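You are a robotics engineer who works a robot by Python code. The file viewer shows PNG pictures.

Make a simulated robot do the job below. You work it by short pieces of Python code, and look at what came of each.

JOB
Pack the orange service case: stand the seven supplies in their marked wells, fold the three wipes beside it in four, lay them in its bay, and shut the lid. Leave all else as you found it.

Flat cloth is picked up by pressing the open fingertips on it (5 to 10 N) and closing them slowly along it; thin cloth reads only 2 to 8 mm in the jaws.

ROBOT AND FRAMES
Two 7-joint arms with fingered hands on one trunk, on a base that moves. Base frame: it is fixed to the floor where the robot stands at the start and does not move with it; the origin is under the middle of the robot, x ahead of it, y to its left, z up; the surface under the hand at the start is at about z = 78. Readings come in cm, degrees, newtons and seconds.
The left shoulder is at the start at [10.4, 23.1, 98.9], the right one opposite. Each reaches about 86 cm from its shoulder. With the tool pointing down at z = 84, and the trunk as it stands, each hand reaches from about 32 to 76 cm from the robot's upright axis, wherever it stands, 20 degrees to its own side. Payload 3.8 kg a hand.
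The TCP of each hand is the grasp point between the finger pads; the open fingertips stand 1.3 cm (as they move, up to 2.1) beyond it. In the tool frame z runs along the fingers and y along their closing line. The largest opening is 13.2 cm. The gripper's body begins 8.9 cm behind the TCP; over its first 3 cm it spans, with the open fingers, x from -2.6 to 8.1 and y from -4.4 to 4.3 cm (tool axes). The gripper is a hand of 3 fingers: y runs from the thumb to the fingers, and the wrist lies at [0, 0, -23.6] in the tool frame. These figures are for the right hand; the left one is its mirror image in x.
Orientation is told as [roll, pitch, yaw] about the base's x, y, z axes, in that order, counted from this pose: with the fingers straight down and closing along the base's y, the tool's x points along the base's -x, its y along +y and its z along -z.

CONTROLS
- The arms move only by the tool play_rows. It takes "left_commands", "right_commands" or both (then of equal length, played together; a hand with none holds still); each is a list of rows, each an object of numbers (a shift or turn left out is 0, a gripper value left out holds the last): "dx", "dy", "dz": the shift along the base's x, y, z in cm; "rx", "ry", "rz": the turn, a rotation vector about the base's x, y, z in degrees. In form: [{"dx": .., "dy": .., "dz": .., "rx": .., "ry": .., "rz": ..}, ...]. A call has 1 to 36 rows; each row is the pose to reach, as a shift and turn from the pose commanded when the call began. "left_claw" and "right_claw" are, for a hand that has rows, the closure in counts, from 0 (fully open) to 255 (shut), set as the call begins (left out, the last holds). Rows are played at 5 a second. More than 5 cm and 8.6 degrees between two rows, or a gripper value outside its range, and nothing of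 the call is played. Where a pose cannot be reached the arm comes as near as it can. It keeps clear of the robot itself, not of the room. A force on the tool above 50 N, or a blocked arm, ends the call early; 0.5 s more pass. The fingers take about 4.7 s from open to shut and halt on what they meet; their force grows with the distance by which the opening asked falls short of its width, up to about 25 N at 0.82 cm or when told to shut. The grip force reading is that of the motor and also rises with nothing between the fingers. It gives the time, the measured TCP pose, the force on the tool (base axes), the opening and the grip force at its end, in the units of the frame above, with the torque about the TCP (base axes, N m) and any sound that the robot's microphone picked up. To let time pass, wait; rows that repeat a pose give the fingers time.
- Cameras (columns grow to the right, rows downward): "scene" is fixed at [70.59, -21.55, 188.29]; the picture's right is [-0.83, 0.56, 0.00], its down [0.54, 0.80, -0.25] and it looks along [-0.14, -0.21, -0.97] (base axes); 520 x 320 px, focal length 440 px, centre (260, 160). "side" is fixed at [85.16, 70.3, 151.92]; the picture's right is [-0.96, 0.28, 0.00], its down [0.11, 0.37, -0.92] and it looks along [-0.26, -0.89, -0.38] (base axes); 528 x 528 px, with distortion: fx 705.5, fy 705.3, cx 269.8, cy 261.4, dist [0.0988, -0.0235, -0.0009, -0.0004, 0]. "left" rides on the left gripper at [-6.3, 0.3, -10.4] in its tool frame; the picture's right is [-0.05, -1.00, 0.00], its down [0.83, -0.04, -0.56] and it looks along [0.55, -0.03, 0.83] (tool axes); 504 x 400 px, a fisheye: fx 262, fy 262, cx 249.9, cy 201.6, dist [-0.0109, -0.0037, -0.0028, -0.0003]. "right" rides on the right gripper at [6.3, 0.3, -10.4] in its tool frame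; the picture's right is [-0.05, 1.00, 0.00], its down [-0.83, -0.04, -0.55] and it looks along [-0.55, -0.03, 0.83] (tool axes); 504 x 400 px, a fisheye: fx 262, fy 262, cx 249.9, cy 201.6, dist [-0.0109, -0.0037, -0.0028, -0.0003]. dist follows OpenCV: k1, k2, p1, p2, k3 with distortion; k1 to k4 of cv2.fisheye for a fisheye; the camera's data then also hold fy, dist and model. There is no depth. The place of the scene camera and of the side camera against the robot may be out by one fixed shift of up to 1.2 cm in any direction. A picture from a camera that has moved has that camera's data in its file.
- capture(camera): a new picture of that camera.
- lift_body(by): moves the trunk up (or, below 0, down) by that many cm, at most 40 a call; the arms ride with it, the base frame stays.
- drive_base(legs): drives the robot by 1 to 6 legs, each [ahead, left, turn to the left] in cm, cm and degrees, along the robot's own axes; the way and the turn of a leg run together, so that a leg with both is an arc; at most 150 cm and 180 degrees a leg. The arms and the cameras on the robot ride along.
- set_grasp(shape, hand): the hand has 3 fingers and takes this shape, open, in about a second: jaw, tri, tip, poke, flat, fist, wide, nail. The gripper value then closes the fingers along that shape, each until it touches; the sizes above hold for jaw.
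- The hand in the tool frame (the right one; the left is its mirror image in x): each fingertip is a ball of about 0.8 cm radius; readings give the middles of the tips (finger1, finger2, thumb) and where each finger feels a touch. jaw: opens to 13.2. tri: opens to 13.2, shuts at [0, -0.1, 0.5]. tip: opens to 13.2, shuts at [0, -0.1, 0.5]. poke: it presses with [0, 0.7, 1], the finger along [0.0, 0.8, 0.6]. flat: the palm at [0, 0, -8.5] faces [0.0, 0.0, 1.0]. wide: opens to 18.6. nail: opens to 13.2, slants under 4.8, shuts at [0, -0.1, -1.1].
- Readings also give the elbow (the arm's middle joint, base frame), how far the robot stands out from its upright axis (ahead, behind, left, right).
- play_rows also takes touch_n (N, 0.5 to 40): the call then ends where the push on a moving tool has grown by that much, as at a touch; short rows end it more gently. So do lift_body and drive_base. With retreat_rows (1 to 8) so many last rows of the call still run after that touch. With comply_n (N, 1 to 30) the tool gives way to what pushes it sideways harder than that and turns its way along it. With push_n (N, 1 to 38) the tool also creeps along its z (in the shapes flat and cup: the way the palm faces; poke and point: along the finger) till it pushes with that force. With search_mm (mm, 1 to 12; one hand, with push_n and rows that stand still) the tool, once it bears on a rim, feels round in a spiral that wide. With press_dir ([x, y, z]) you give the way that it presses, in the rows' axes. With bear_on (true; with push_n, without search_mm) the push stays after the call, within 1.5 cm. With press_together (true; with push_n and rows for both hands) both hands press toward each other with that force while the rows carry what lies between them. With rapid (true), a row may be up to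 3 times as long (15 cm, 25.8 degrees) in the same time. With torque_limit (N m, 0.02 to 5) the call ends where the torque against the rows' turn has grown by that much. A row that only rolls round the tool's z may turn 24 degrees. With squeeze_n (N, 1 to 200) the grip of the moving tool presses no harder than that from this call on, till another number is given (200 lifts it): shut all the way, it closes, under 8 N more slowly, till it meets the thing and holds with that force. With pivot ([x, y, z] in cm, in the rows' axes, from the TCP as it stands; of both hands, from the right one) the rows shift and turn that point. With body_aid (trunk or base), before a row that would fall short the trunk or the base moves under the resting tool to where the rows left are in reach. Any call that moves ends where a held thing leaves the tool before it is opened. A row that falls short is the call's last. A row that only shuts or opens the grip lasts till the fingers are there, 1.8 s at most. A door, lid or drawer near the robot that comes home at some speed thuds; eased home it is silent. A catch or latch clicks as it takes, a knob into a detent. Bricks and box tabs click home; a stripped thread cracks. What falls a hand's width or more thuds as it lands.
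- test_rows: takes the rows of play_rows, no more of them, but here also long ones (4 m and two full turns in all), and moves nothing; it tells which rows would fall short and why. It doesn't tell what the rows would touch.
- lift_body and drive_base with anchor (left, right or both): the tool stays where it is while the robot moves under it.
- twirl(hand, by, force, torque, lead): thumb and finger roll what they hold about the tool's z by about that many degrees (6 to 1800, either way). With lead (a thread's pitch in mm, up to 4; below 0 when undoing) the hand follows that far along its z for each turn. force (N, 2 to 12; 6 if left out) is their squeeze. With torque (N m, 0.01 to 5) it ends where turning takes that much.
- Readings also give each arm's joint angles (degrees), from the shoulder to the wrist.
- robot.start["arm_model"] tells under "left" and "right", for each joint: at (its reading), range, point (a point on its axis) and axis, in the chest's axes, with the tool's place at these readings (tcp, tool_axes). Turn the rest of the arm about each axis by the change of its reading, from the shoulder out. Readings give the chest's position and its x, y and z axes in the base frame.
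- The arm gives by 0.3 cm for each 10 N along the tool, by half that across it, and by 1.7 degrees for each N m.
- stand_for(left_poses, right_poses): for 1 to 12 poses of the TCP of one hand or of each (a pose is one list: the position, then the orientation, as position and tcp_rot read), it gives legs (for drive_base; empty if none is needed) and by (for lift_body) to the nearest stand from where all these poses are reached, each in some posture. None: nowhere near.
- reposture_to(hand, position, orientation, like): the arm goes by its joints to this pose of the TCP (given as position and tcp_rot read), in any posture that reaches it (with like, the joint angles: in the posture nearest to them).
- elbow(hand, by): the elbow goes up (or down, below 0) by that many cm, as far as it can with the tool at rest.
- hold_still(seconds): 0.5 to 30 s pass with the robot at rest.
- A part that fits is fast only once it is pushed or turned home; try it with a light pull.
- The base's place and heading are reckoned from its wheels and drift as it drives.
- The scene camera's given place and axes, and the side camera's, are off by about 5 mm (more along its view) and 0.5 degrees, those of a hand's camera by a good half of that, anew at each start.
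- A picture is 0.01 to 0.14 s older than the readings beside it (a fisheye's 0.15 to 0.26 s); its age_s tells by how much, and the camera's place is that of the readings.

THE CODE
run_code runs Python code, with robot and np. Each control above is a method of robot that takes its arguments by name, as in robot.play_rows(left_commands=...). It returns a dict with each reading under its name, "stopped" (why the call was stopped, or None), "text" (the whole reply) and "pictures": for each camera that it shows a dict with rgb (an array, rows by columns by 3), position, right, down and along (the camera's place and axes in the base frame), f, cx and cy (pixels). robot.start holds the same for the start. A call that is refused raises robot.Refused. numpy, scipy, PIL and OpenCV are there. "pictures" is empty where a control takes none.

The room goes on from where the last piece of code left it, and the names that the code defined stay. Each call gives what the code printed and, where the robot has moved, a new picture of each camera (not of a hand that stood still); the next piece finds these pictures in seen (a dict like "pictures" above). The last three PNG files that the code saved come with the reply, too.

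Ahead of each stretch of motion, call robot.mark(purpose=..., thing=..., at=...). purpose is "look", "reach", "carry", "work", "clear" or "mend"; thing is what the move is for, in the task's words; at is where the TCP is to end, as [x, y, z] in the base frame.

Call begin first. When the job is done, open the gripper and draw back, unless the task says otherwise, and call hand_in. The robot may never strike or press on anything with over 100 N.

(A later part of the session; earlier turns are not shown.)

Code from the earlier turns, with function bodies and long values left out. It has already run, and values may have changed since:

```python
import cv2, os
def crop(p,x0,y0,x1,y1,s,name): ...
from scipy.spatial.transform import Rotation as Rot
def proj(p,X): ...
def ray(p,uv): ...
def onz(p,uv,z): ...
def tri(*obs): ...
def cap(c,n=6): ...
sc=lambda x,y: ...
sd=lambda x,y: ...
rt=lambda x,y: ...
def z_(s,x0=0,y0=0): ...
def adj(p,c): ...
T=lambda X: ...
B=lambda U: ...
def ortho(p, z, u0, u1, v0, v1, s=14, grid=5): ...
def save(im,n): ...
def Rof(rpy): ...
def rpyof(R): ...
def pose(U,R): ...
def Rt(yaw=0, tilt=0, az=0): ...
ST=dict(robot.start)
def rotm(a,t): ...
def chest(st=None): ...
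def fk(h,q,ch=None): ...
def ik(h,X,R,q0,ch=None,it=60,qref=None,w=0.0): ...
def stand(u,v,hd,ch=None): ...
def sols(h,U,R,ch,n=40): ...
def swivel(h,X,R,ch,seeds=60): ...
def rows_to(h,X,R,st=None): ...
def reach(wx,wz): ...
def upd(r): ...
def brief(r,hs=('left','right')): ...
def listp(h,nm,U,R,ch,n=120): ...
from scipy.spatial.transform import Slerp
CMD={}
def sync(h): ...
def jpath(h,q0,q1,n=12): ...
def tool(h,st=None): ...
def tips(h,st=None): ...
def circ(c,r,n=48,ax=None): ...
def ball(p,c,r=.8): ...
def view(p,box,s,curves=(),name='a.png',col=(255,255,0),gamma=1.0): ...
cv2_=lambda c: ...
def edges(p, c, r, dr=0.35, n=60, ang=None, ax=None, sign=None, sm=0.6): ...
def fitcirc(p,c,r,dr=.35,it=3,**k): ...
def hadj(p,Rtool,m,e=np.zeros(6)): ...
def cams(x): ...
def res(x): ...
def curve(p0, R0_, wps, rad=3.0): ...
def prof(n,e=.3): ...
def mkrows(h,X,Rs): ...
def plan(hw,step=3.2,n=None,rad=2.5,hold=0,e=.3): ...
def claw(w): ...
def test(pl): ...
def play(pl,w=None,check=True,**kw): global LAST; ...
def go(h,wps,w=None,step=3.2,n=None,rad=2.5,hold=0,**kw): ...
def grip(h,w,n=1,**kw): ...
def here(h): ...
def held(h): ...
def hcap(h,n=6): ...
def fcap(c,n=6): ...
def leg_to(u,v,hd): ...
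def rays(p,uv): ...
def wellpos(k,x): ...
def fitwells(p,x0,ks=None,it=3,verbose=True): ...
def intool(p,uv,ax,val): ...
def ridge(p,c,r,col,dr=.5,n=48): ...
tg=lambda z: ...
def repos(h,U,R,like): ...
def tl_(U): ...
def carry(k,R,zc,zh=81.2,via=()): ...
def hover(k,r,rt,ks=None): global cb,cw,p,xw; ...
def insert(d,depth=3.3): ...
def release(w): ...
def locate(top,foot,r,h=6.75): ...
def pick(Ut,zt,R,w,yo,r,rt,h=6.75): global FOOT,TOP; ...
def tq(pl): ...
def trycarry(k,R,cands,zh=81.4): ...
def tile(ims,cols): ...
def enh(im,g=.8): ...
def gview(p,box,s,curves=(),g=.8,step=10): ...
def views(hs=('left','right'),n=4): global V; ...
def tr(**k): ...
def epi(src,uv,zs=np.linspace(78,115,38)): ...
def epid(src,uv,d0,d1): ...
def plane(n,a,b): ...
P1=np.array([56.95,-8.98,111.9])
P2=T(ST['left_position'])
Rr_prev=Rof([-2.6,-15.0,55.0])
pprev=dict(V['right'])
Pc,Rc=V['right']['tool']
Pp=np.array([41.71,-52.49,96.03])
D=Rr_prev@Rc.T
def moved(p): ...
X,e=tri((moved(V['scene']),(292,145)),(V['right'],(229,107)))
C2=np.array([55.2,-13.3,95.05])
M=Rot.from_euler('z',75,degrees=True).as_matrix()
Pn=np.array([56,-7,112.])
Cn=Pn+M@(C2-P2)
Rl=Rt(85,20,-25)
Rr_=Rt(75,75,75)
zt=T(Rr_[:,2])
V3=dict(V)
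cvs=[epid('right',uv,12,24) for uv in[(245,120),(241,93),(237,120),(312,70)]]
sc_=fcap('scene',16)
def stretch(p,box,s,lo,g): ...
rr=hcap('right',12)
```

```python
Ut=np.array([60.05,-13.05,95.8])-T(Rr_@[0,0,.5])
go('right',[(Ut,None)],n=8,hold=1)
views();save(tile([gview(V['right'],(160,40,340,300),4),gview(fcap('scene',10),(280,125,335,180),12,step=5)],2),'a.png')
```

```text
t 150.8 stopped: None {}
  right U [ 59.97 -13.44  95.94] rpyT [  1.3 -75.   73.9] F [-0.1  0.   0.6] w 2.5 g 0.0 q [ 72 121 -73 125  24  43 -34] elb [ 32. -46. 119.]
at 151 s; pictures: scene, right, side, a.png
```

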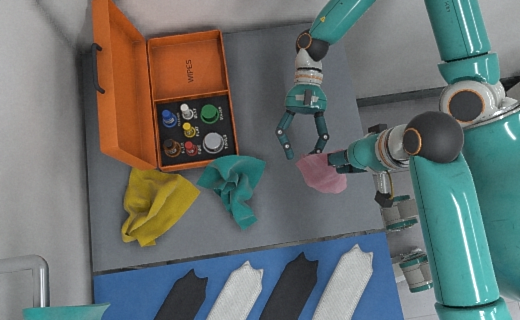

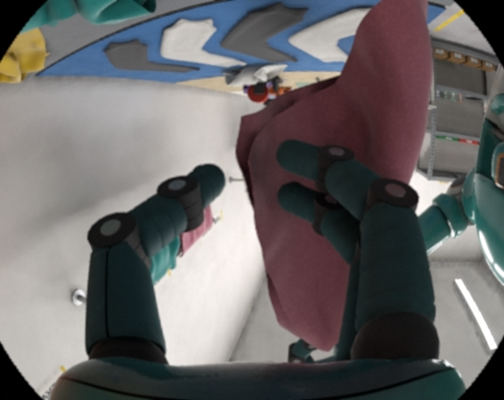

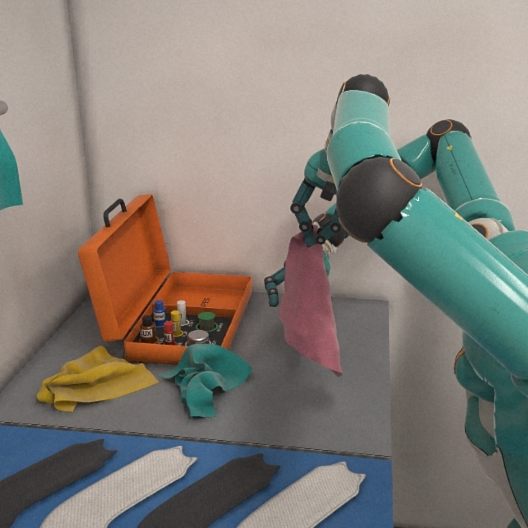

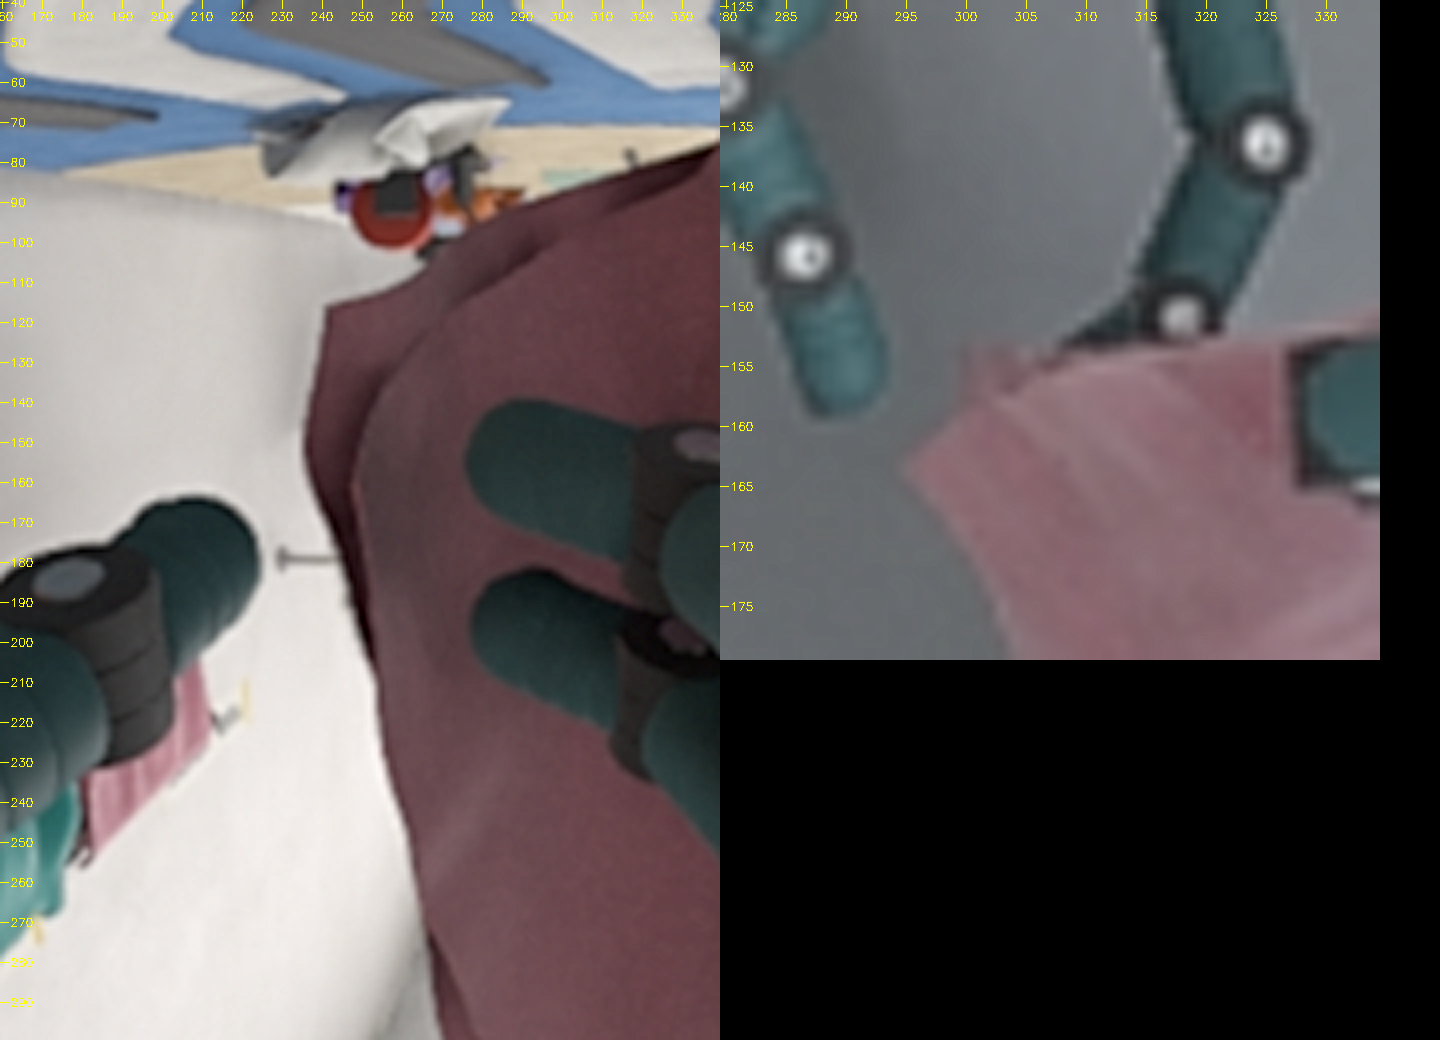

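```python
for a,b in[((245,120),(248,160)),((241,93),(241,116)),((237,120),(235,150)),((314,69),(343,74))]:
    X,e=tri((V3['right'],a),(V['right'],b));print(a,T(X),e,'tool',tl_(T(X)),'scene',proj(V['scene'],X)[0].round(1),'side',proj(V['side'],X)[0].round(1))
rr=hcap('right',12);save(stretch(rr,(225,70,335,230),7,[45,20,25],3.5),'b.png')
save(gview(fcap('side',10),(255,250,345,385),8),'a.png')
```

```text
(245, 120) [ 59.97 -13.88  94.71] [0.03, 0.03] tool [ 1.3  -0.12 -0.1 ] scene [301.2 152.5] side [289.2 306.1]
(241, 93) [ 60.65 -12.26  92.75] [0.05, 0.05] tool [ 2.74 -0.38  2.09] scene [298.6 162.2] side [284.2 319.6]
(237, 120) [ 61.72 -10.42  94.74] [0.07, 0.07] tool [ 0.28 -0.93  3.55] scene [295.9 168.8] side [277.1 313.9]
(314, 69) [55.42 -9.05 90.58] [0.22, 0.22] tool [4.41 5.49 4.37] scene [323.1 174.9] side [311.2 341. ]
at 151 s; pictures: b.png, a.png
```

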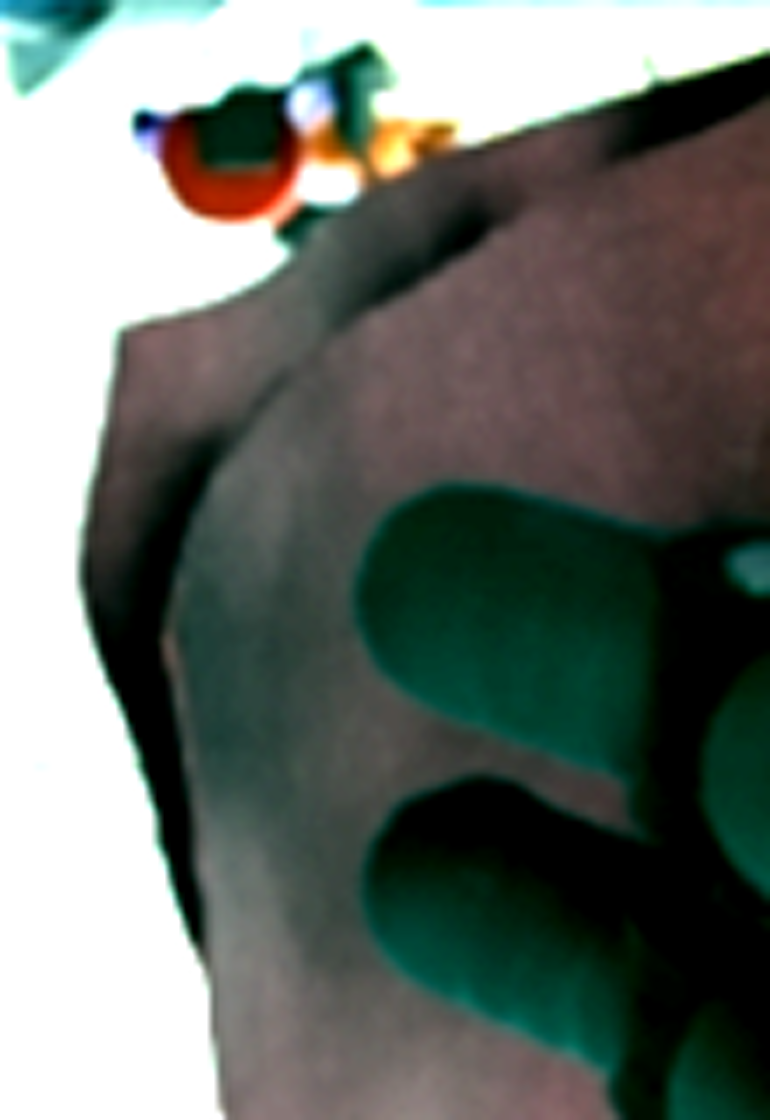

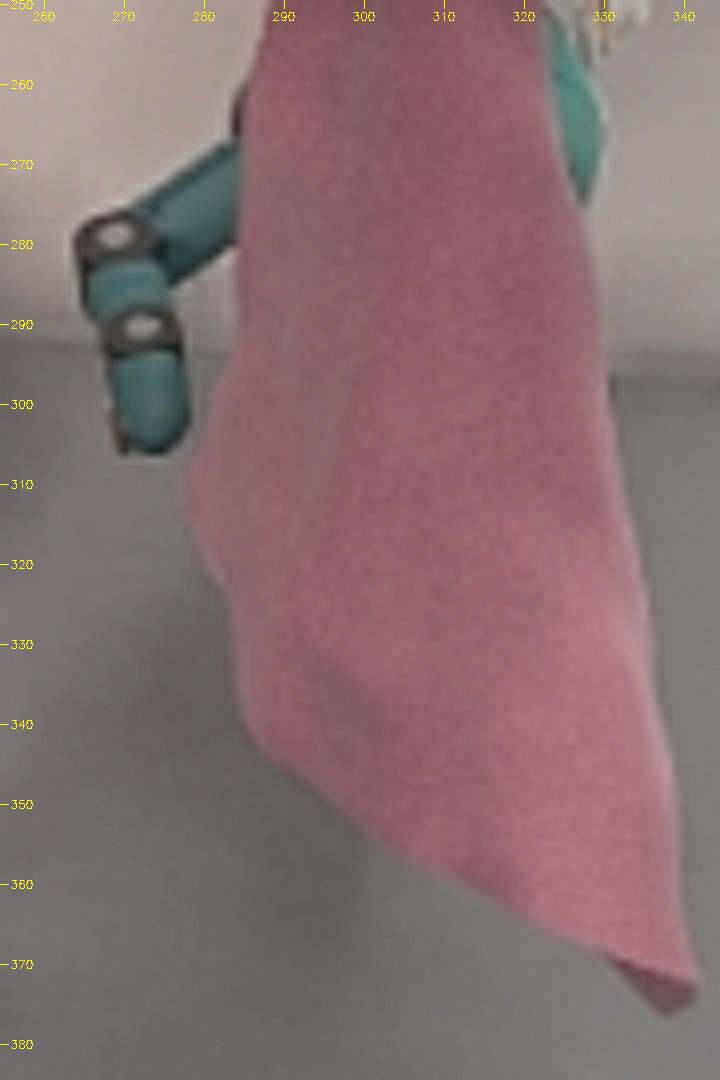

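```python
U=here('right')+T(Rr_@[-.15,.2,.9])
go('right',[(U,None)],n=3)
r=grip('right',0,n=2,squeeze_n=200);print(ST['right_fingertips'],r.get('right_touch'))
views();save(gview(V['right'],(160,60,360,300),4.5),'a.png')
```

```text
t 151.7 stopped: None {}
  right U [ 59.97 -12.51  95.86] rpyT [  1.4 -75.   73.8] F [-0.4  0.2  0.6] w 2.5 g 0.1 q [ 72 120 -72 126  24  41 -34] elb [ 32. -46. 118.]
t 153.9 stopped: None {}
  right U [ 59.96 -12.53  95.87] rpyT [  1.4 -75.   73.8] F [-0.5  0.2  0.6] w 0.0 g 25.1 q [ 72 120 -72 126  24  41 -34] elb [ 32. -46. 118.]
[[1.17, 0.26, 0.6], [-1.24, 0.59, 0.62], [-0.06, -0.52, 0.52]] None
at 154 s; pictures: scene, right, side, a.png
```

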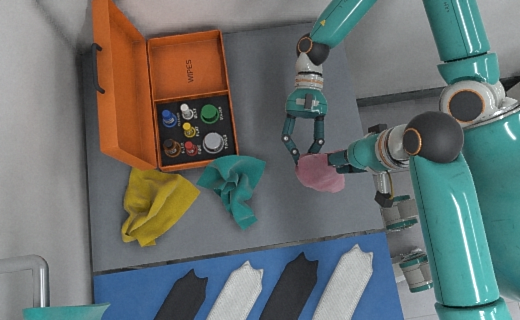

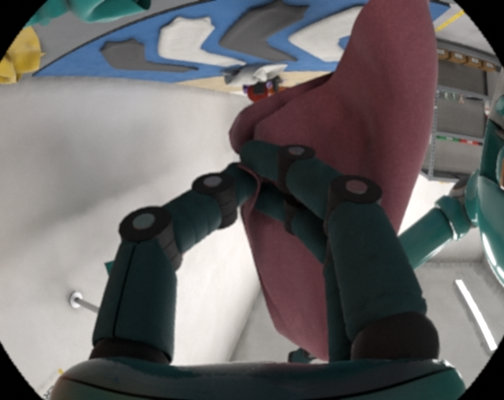

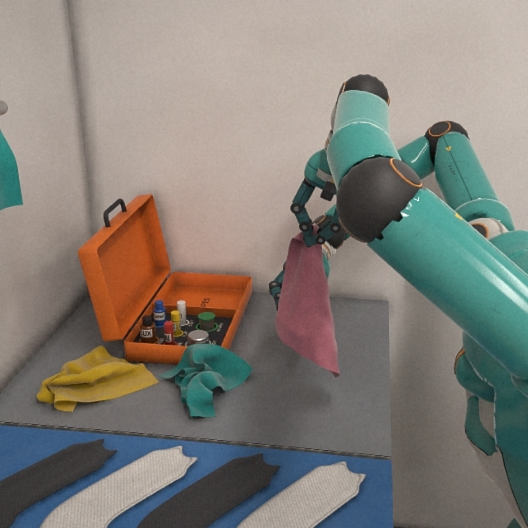

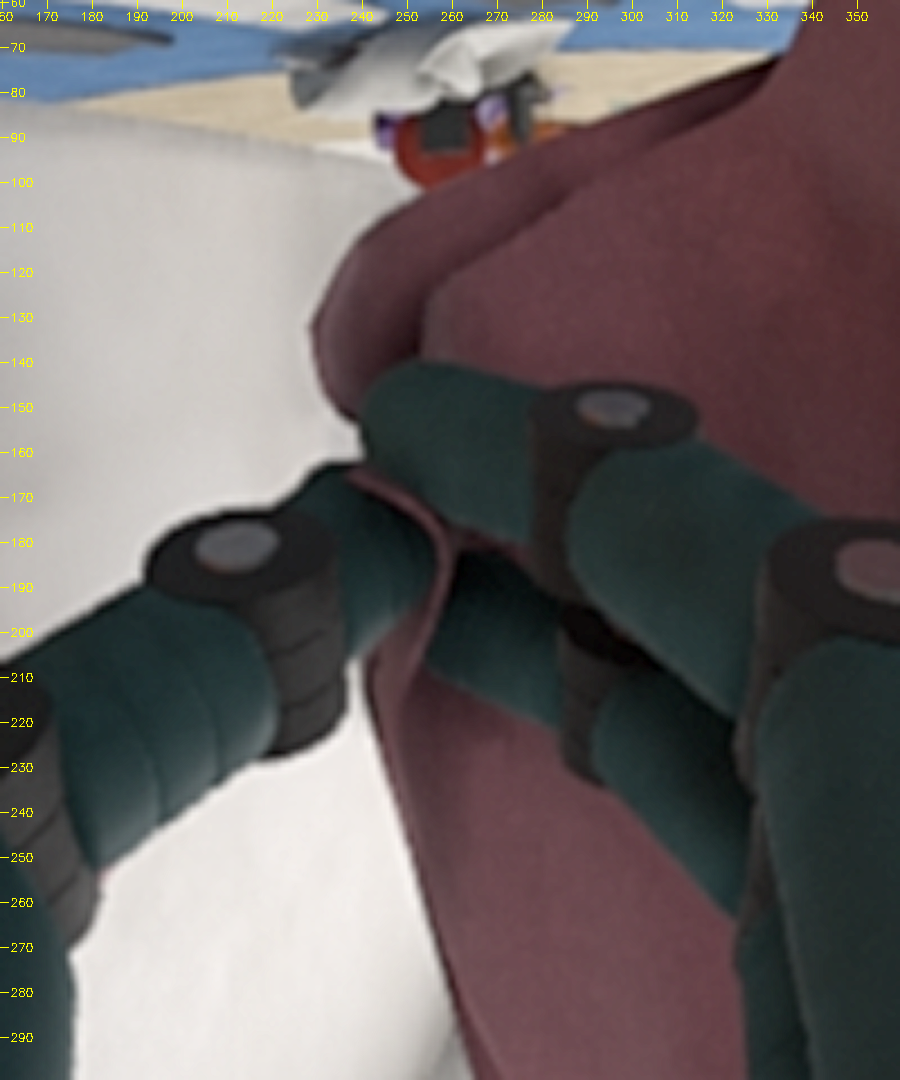

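```python
robot.mark(purpose='work',thing='pink wipe',at=[float(x) for x in B([57,-21,106])])
RF=Rt(90,20,0)
play(plan({'left':[([57,-3,106],RF)],'right':[([59,-18,98],Rt(82,42,60)),([57,-21,106],RF)]},n=20,hold=3))
views();save(gview(V['side'],(220,150,400,450),4),'a.png');save(tile([V['left']['rgb'],V['right']['rgb']],2),'b.png');save(gview(V['scene'],(240,70,420,230),6),'c.png')
```

```text
t 158.6 stopped: None {}
  left U [ 56.94  -3.   105.86] rpyT [-20.1  -0.1  89.9] F [-0.5 -0.   0.2] w 0.0 g 25.6 q [153  26 -80  92 -74  88  91] elb [ 46.  27. 128.]
  right U [ 56.98 -20.93 106.02] rpyT [-20.   -0.1  89.8] F [0.6 0.2 0. ] w 0.0 g 24.6 q [ 57 145  -9 129 -49  66  43] elb [ 25. -38. 130.]
at 159 s; pictures: scene, right, left, side, a.png, b.png, c.png
```

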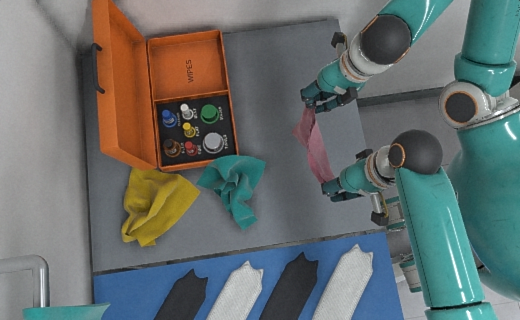

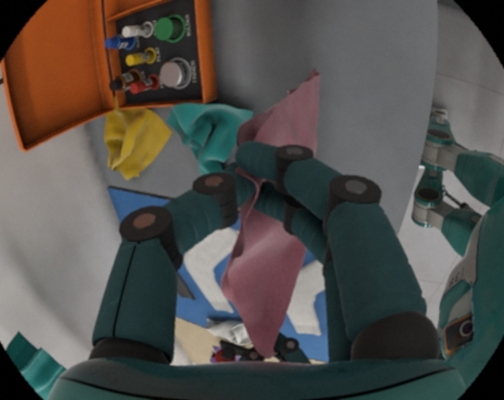

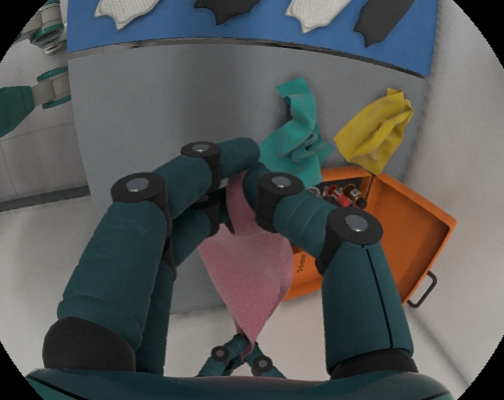

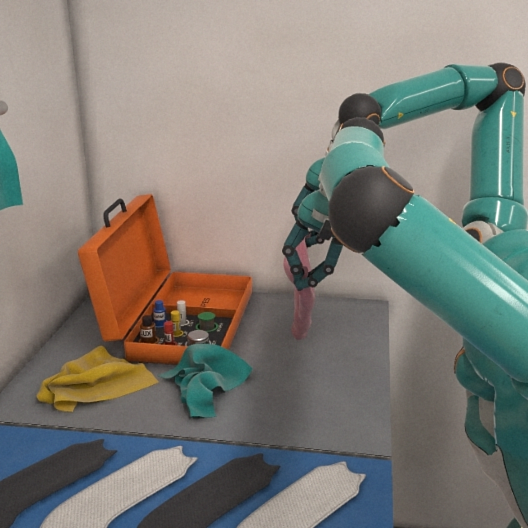

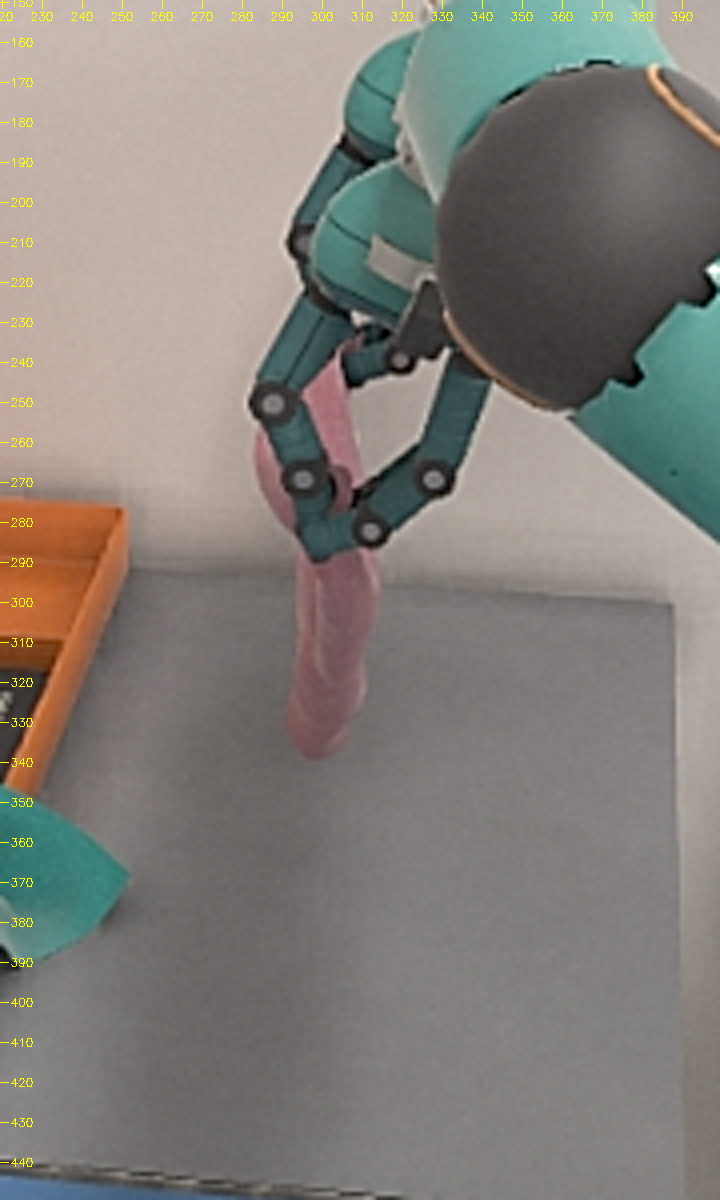

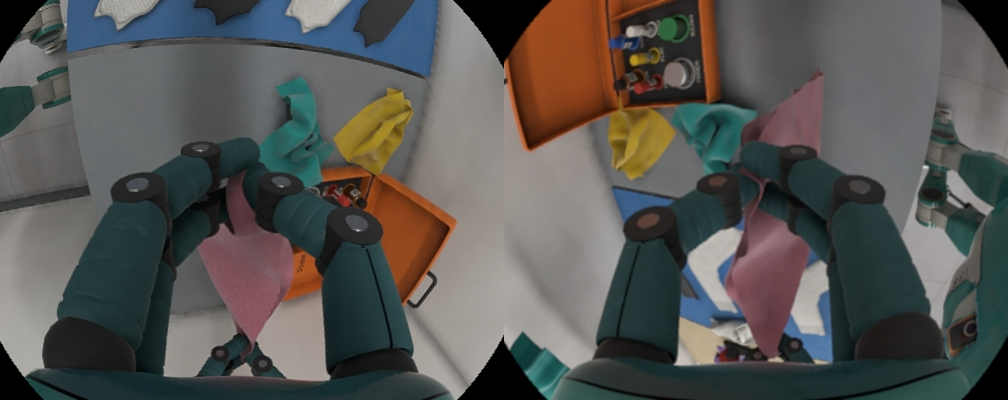

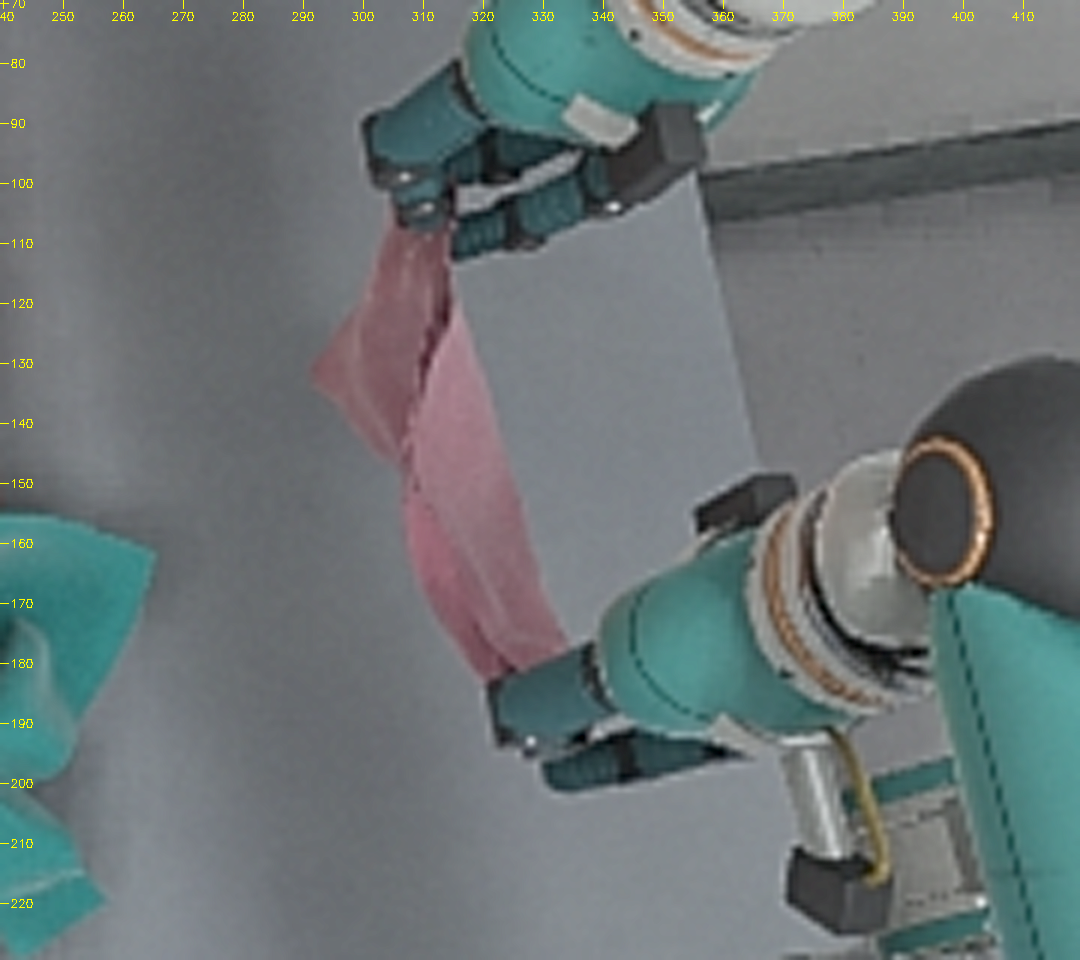

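```python
rr=hcap('right',10);ll=hcap('left',10)
save(gview(rr,(190,55,350,375),4,g=.6),'a.png');save(gview(ll,(170,150,330,390),5,g=.8),'b.png')
print('tip',tr(right=(317,70),side=(298,339),scene=(291.5,131.5)))
```

```text
tip (array([ 58.54, -23.57,  81.99]), [1.86, 0.88, 1.34])
at 159 s; pictures: a.png, b.png
```

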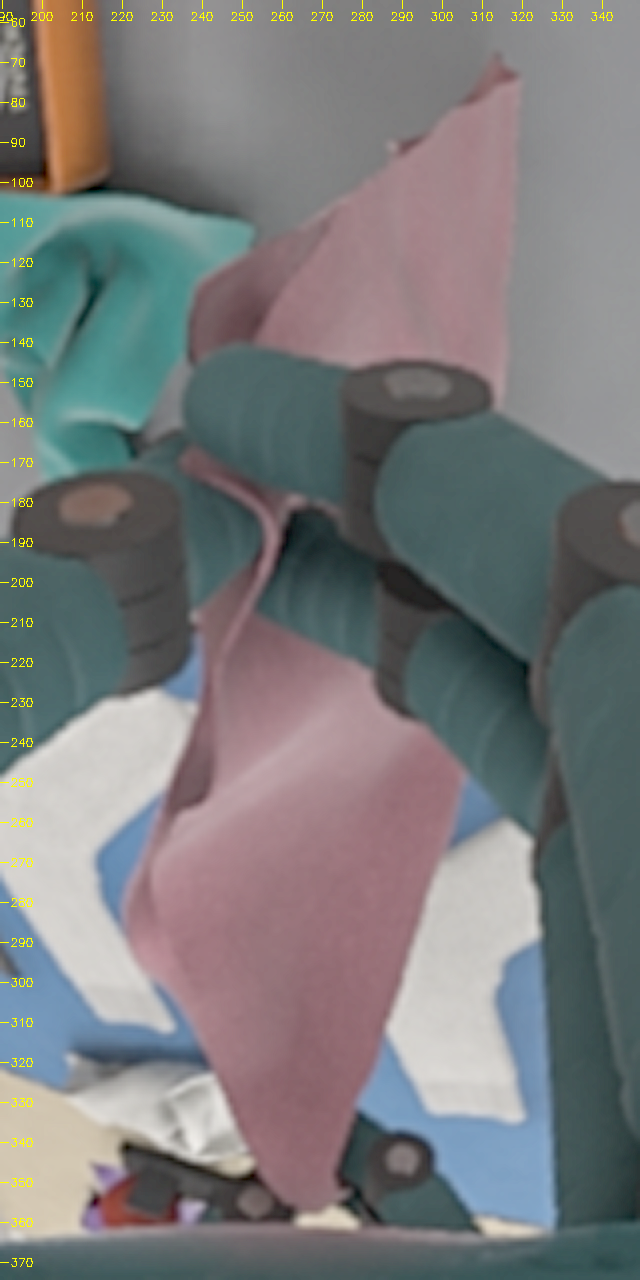

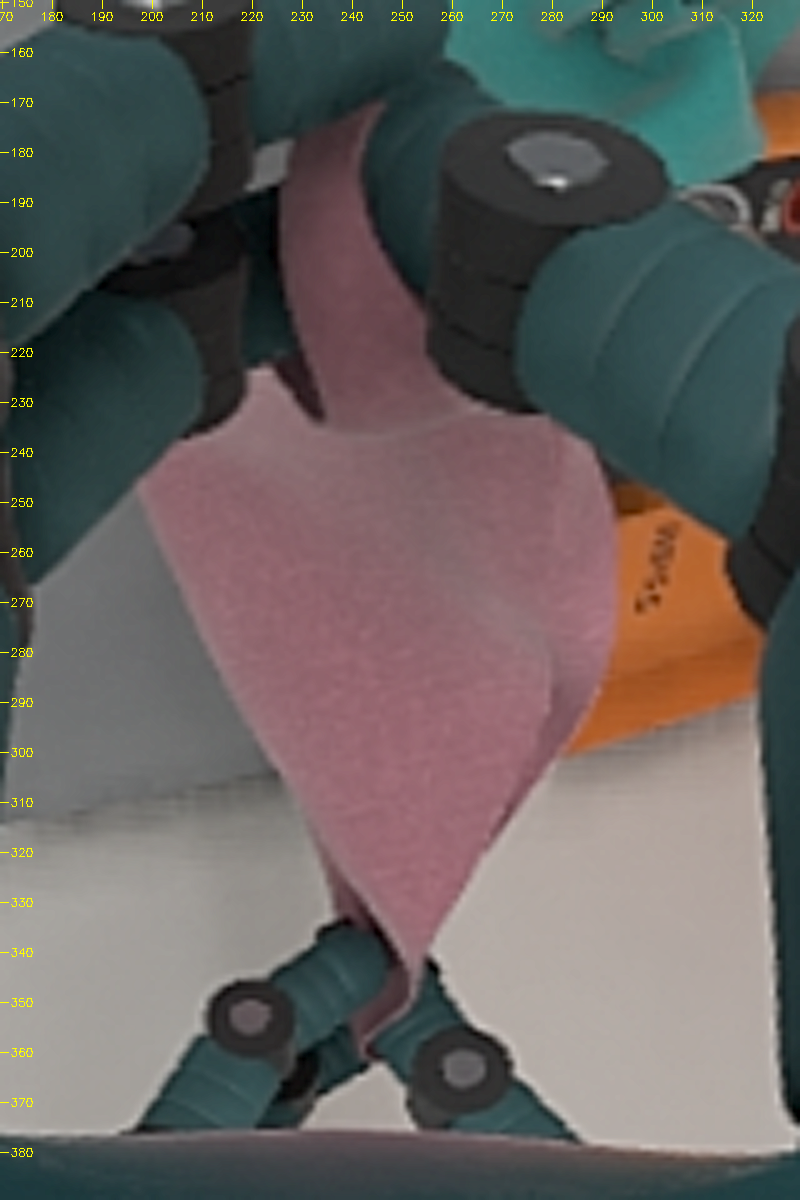

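```python
robot.mark(purpose='mend',thing='pink wipe',at=[float(x) for x in B([57,-24,106])])
Rq=Rt(90,55,80)
go('right',[([57,-21.5,106],Rq)],n=9)
r=go('right',[([57,-24.5,106],Rq)],n=8,touch_n=1.5,squeeze_n=8)
print(T(r['left_ft_force']),ST['right_fingertips'],ST['left_fingertips'])
views();save(gview(V['side'],(220,150,400,450),3),'a.png');save(gview(V['scene'],(240,70,420,230),6),'c.png')
```

```text
t 160.7 stopped: None {}
  right U [ 56.98 -21.4  105.98] rpyT [-13.5 -54.   96.4] F [0.  0.2 0.4] w 0.0 g 25.0 q [ 95 133 -68 116 -12  67   2] elb [ 24. -46. 120.]
t 162.7 stopped: stopped in row 7 (right hand): the force on the tool changed by as much as was asked; the commanded pose now lies on the row's line, as far along as the tool got {}
  right U [ 57.01 -23.49 105.98] rpyT [-13.6 -53.8  96.4] F [-0.4  1.7  0.4] w 0.0 g 7.9 q [ 94 134 -69 112 -11  70   0] elb [ 24. -46. 120.]
[-0.3  -1.24  0.3 ] [[1.22, 0.27, 0.62], [-1.22, 0.69, 0.55], [0.04, -0.41, 0.44]] [[-1.26, 0.17, 0.66], [1.15, 0.32, 0.63], [-0.06, -0.17, 0.28]]
at 163 s; pictures: scene, right, side, a.png, c.png
```

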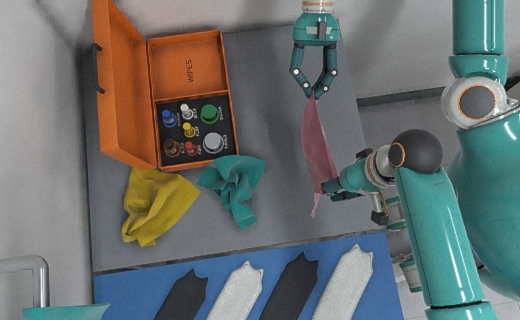

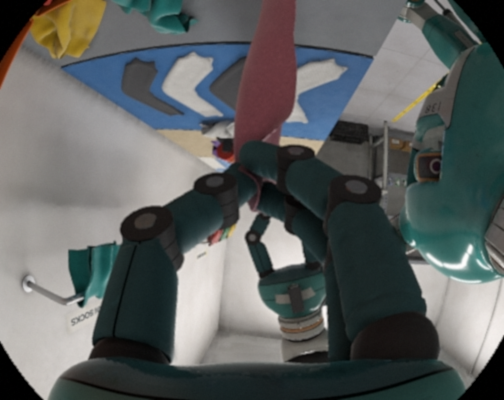

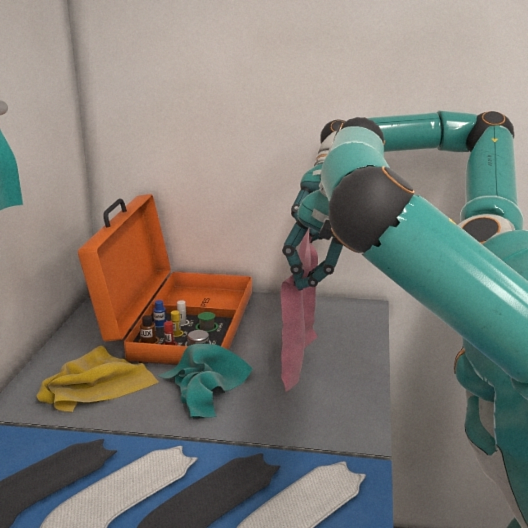

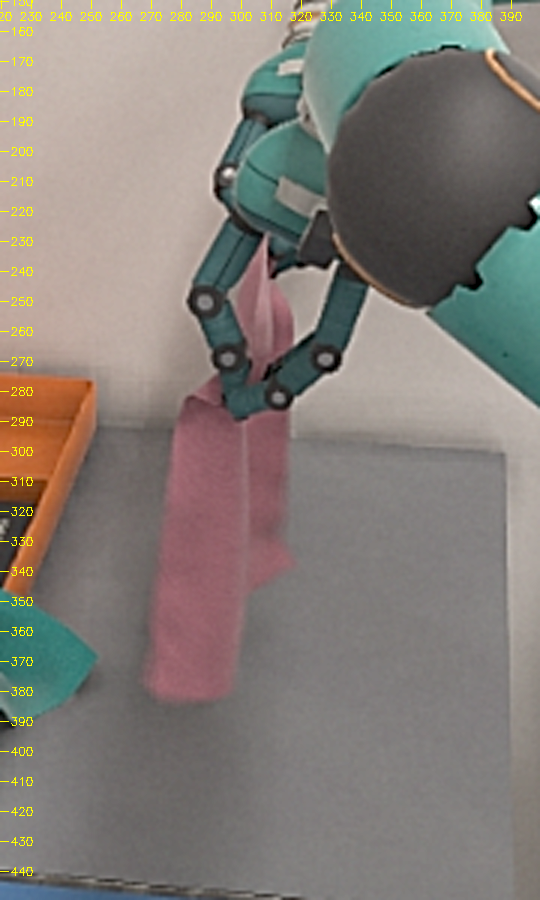

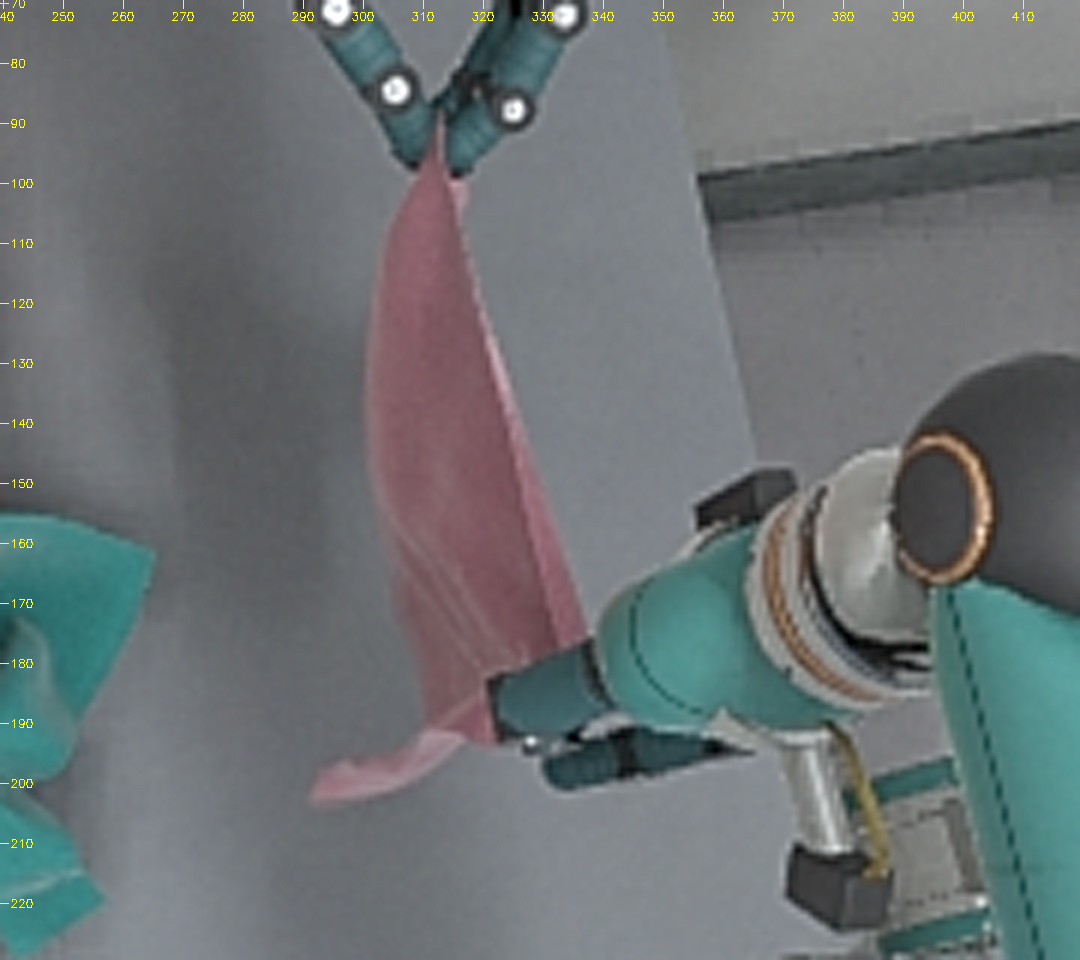

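```python
views(n=6);print(robot.capture(camera='side')['text'][:60])
save(gview(V['side'],(240,200,360,410),5),'a.png');save(gview(V['scene'],(270,70,380,230),6),'c.png');save(tile([gview(V['left'],(130,20,370,380),2.6),gview(V['right'],(130,0,370,360),2.6)],2),'b.png')
```

```text
taken
at 165 s; pictures: a.png, c.png, b.png
```

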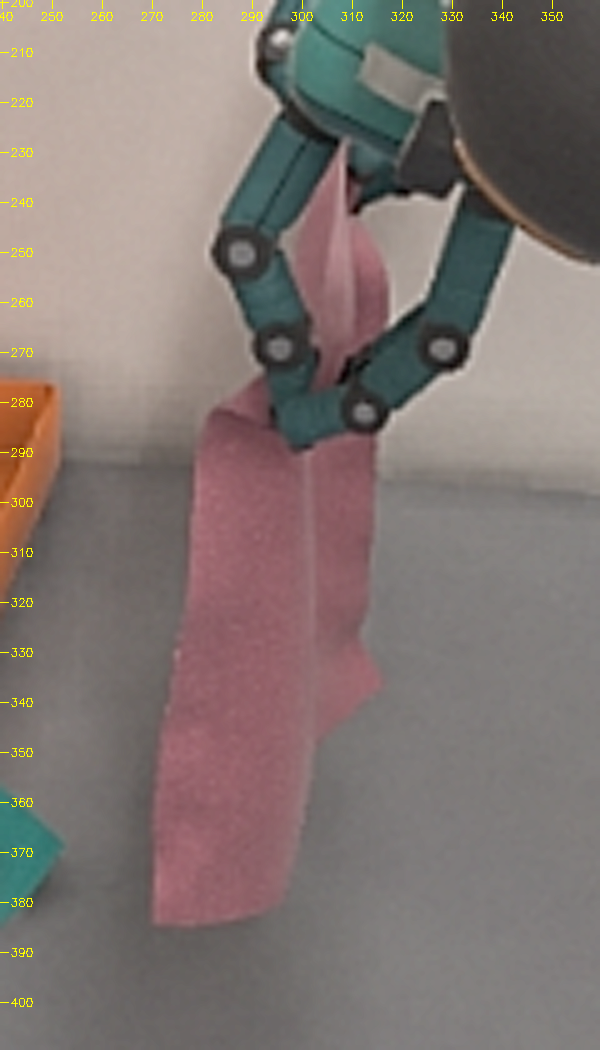

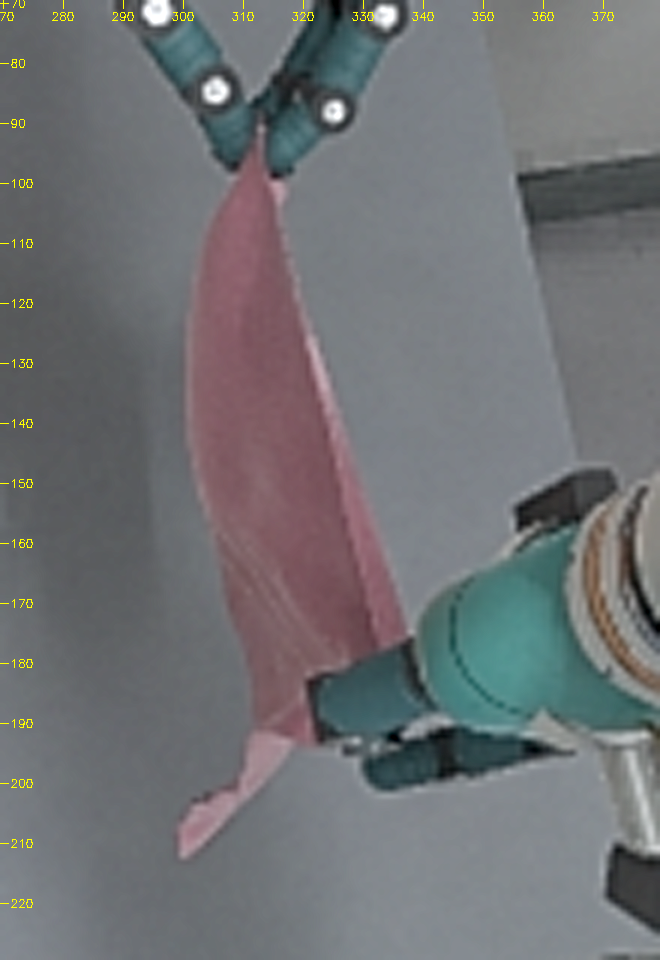

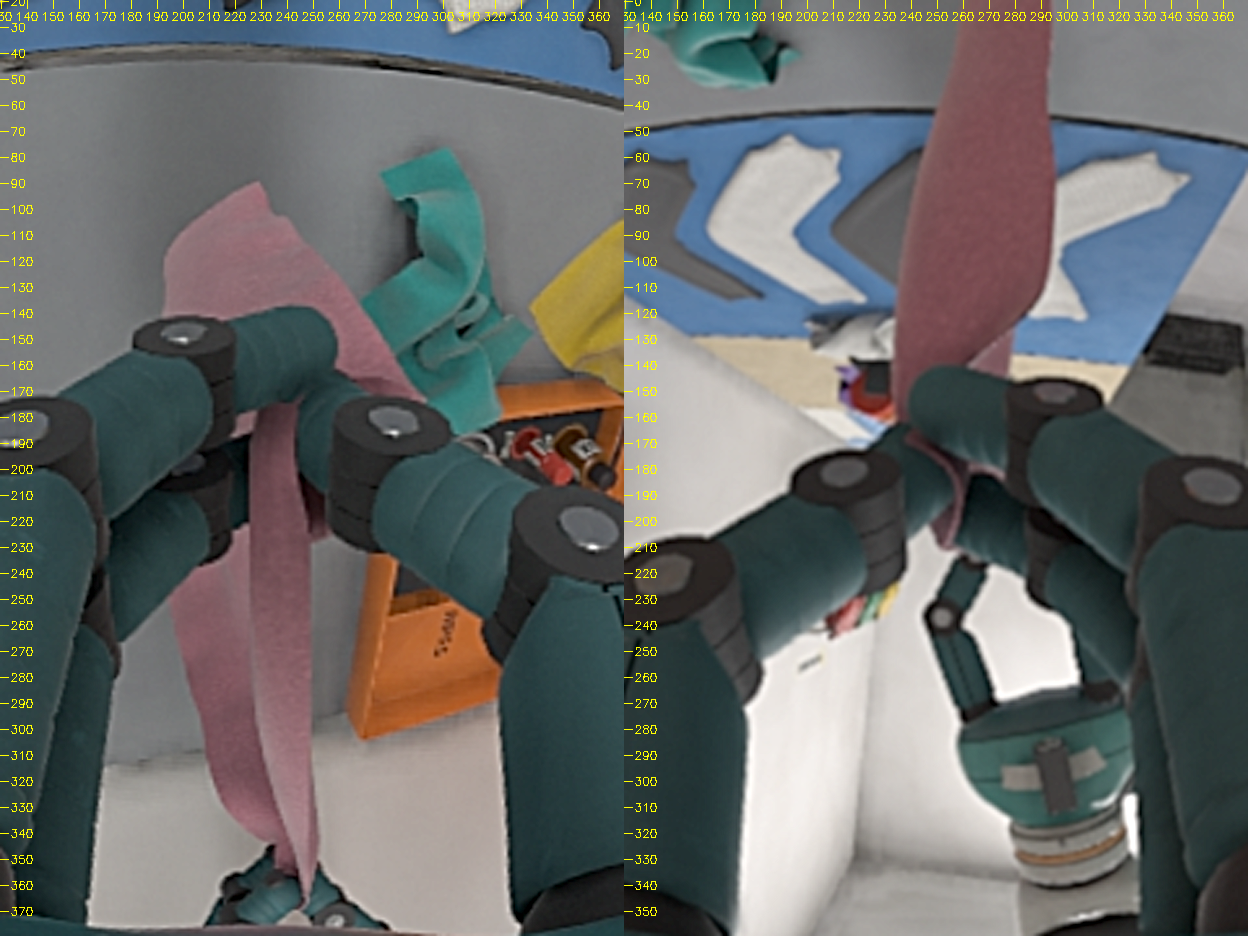

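```python
print(tr(side=(270,384),scene=(299.5,212.5)))
def Rh(fw,inw,h,yaw=90):
    # lean fw toward +u, inw toward the other hand
    s=-1 if h=='left' else 1;d=np.array([np.tan(np.radians(fw)),s*np.tan(np.radians(inw))])
    return Rt(yaw,np.degrees(np.arctan(np.linalg.norm(d))),np.degrees(np.arctan2(d[1],d[0])))
def tipwp(h,U,R): return (np.array(U,float)-T(R@[0,0,.5]),R)
def two(seq,vl,vr):
    # seq: (u,z,left lean,right lean); places the fingertip middles
    return {'left':[tipwp('left',[u,vl,z],Rh(*a,'left')) for u,z,a,b in seq],'right':[tipwp('right',[u,vr,z],Rh(*b,'right')) for u,z,a,b in seq]}
def plan2(hw,n,hold=0,sm=1.2,e=.25):
    # waypoints reached by both hands at the same time
    hs=list(hw);K=len(hw[hs[0]]);Ps={h:np.array([CMD[h][0]]+[B(w[0]) for w in hw[h]]) for h in hs};Rs={h:Rot.from_matrix([CMD[h][1]]+[w[1] for w in hw[h]]) for h in hs}
    L=np.max([np.maximum(np.linalg.norm(np.diff(Ps[h],axis=0),axis=1),.35*np.degrees((Rs[h][1:]*Rs[h][:-1].inv()).magnitude())) for h in hs],0)+1e-3
    s=np.r_[0,np.cumsum(L)];ss=np.linspace(0,s[-1],400);idx=np.r_[np.round(prof(n,e)*399),[399]*hold].astype(int);out={}
    for h in hs:
        X=np.stack([np.interp(ss,s,Ps[h][:,k]) for k in range(3)],1);k=int(min(sm/(s[-1]/399),190))
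        if k>1 and K>1:
            Xp=np.r_[2*X[0]-X[k:0:-1],X,2*X[-1]-X[-2:-k-2:-1]];X=np.stack([np.convolve(Xp[:,j],np.ones(2*k+1)/(2*k+1),'valid') for j in range(3)],1)
        out[h]=(X[idx],Slerp(s,Rs[h])(ss[idx]))
    return out
robot.mark(purpose='work',thing='pink wipe',at=[float(x) for x in B([48,-13,90])])
hw=two([(64.5,104.5,(0,0),(10,35)),(62.5,101,(-10,0),(5,28)),(48,90,(-20,0),(-5,25))],-3.2,-22.7)
pl=plan2(hw,28,hold=2,sm=2);print(test(pl))
```

```text
(array([61.65, -2.04, 85.55]), [0.06, 0.06])
True
at 165 s; pictures: scene, side
```

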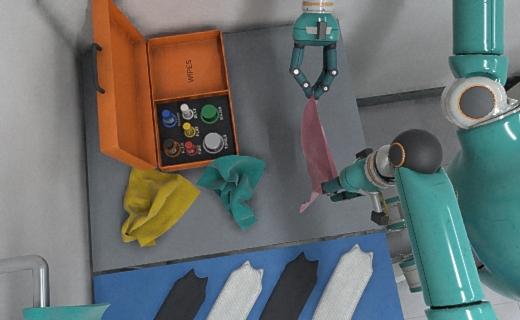

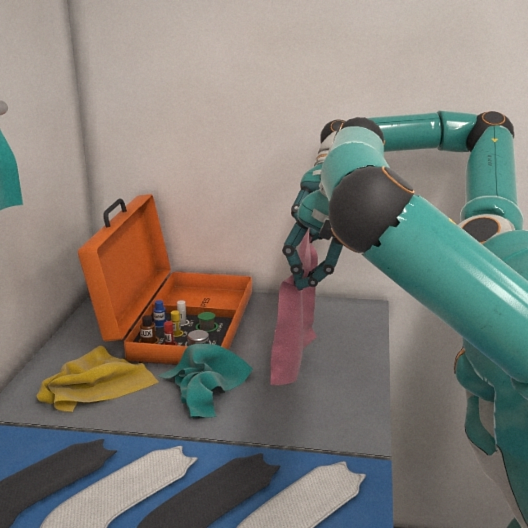

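```python
hw=two([(64.5,102,(0,0),(10,35)),(62.5,98.5,(-10,0),(5,28)),(48.5,88.5,(-20,0),(-5,25))],-3.2,-22.7)
play(plan2(hw,28,hold=2,sm=2),w={'right':0,'left':0},squeeze_n=200)
views();save(gview(V['side'],(230,280,400,440),6),'a.png');save(ortho(V['scene'],78,40,72,-32,8,26,2),'c.png');save(tile([V['left']['rgb'],V['right']['rgb']],2),'b.png')
```

```text
t 170.9 stopped: None {}
  left U [48.62 -3.23 88.83] rpyT [20.   0.1 89.8] F [-0.3 -0.   0.2] w 0.0 g 24.9 q [128  19 -81  87 -60  86  85] elb [ 52.  26. 113.]
  right U [ 48.5  -22.95  88.98] rpyT [  5.1 -25.1  88.9] F [ 0.3 -0.1  0.3] w 0.0 g 24.7 q [ 79 133 -66 135 -43  58  18] elb [ 26. -45. 122.]
at 171 s; pictures: scene, right, left, side, a.png, c.png, b.png
```

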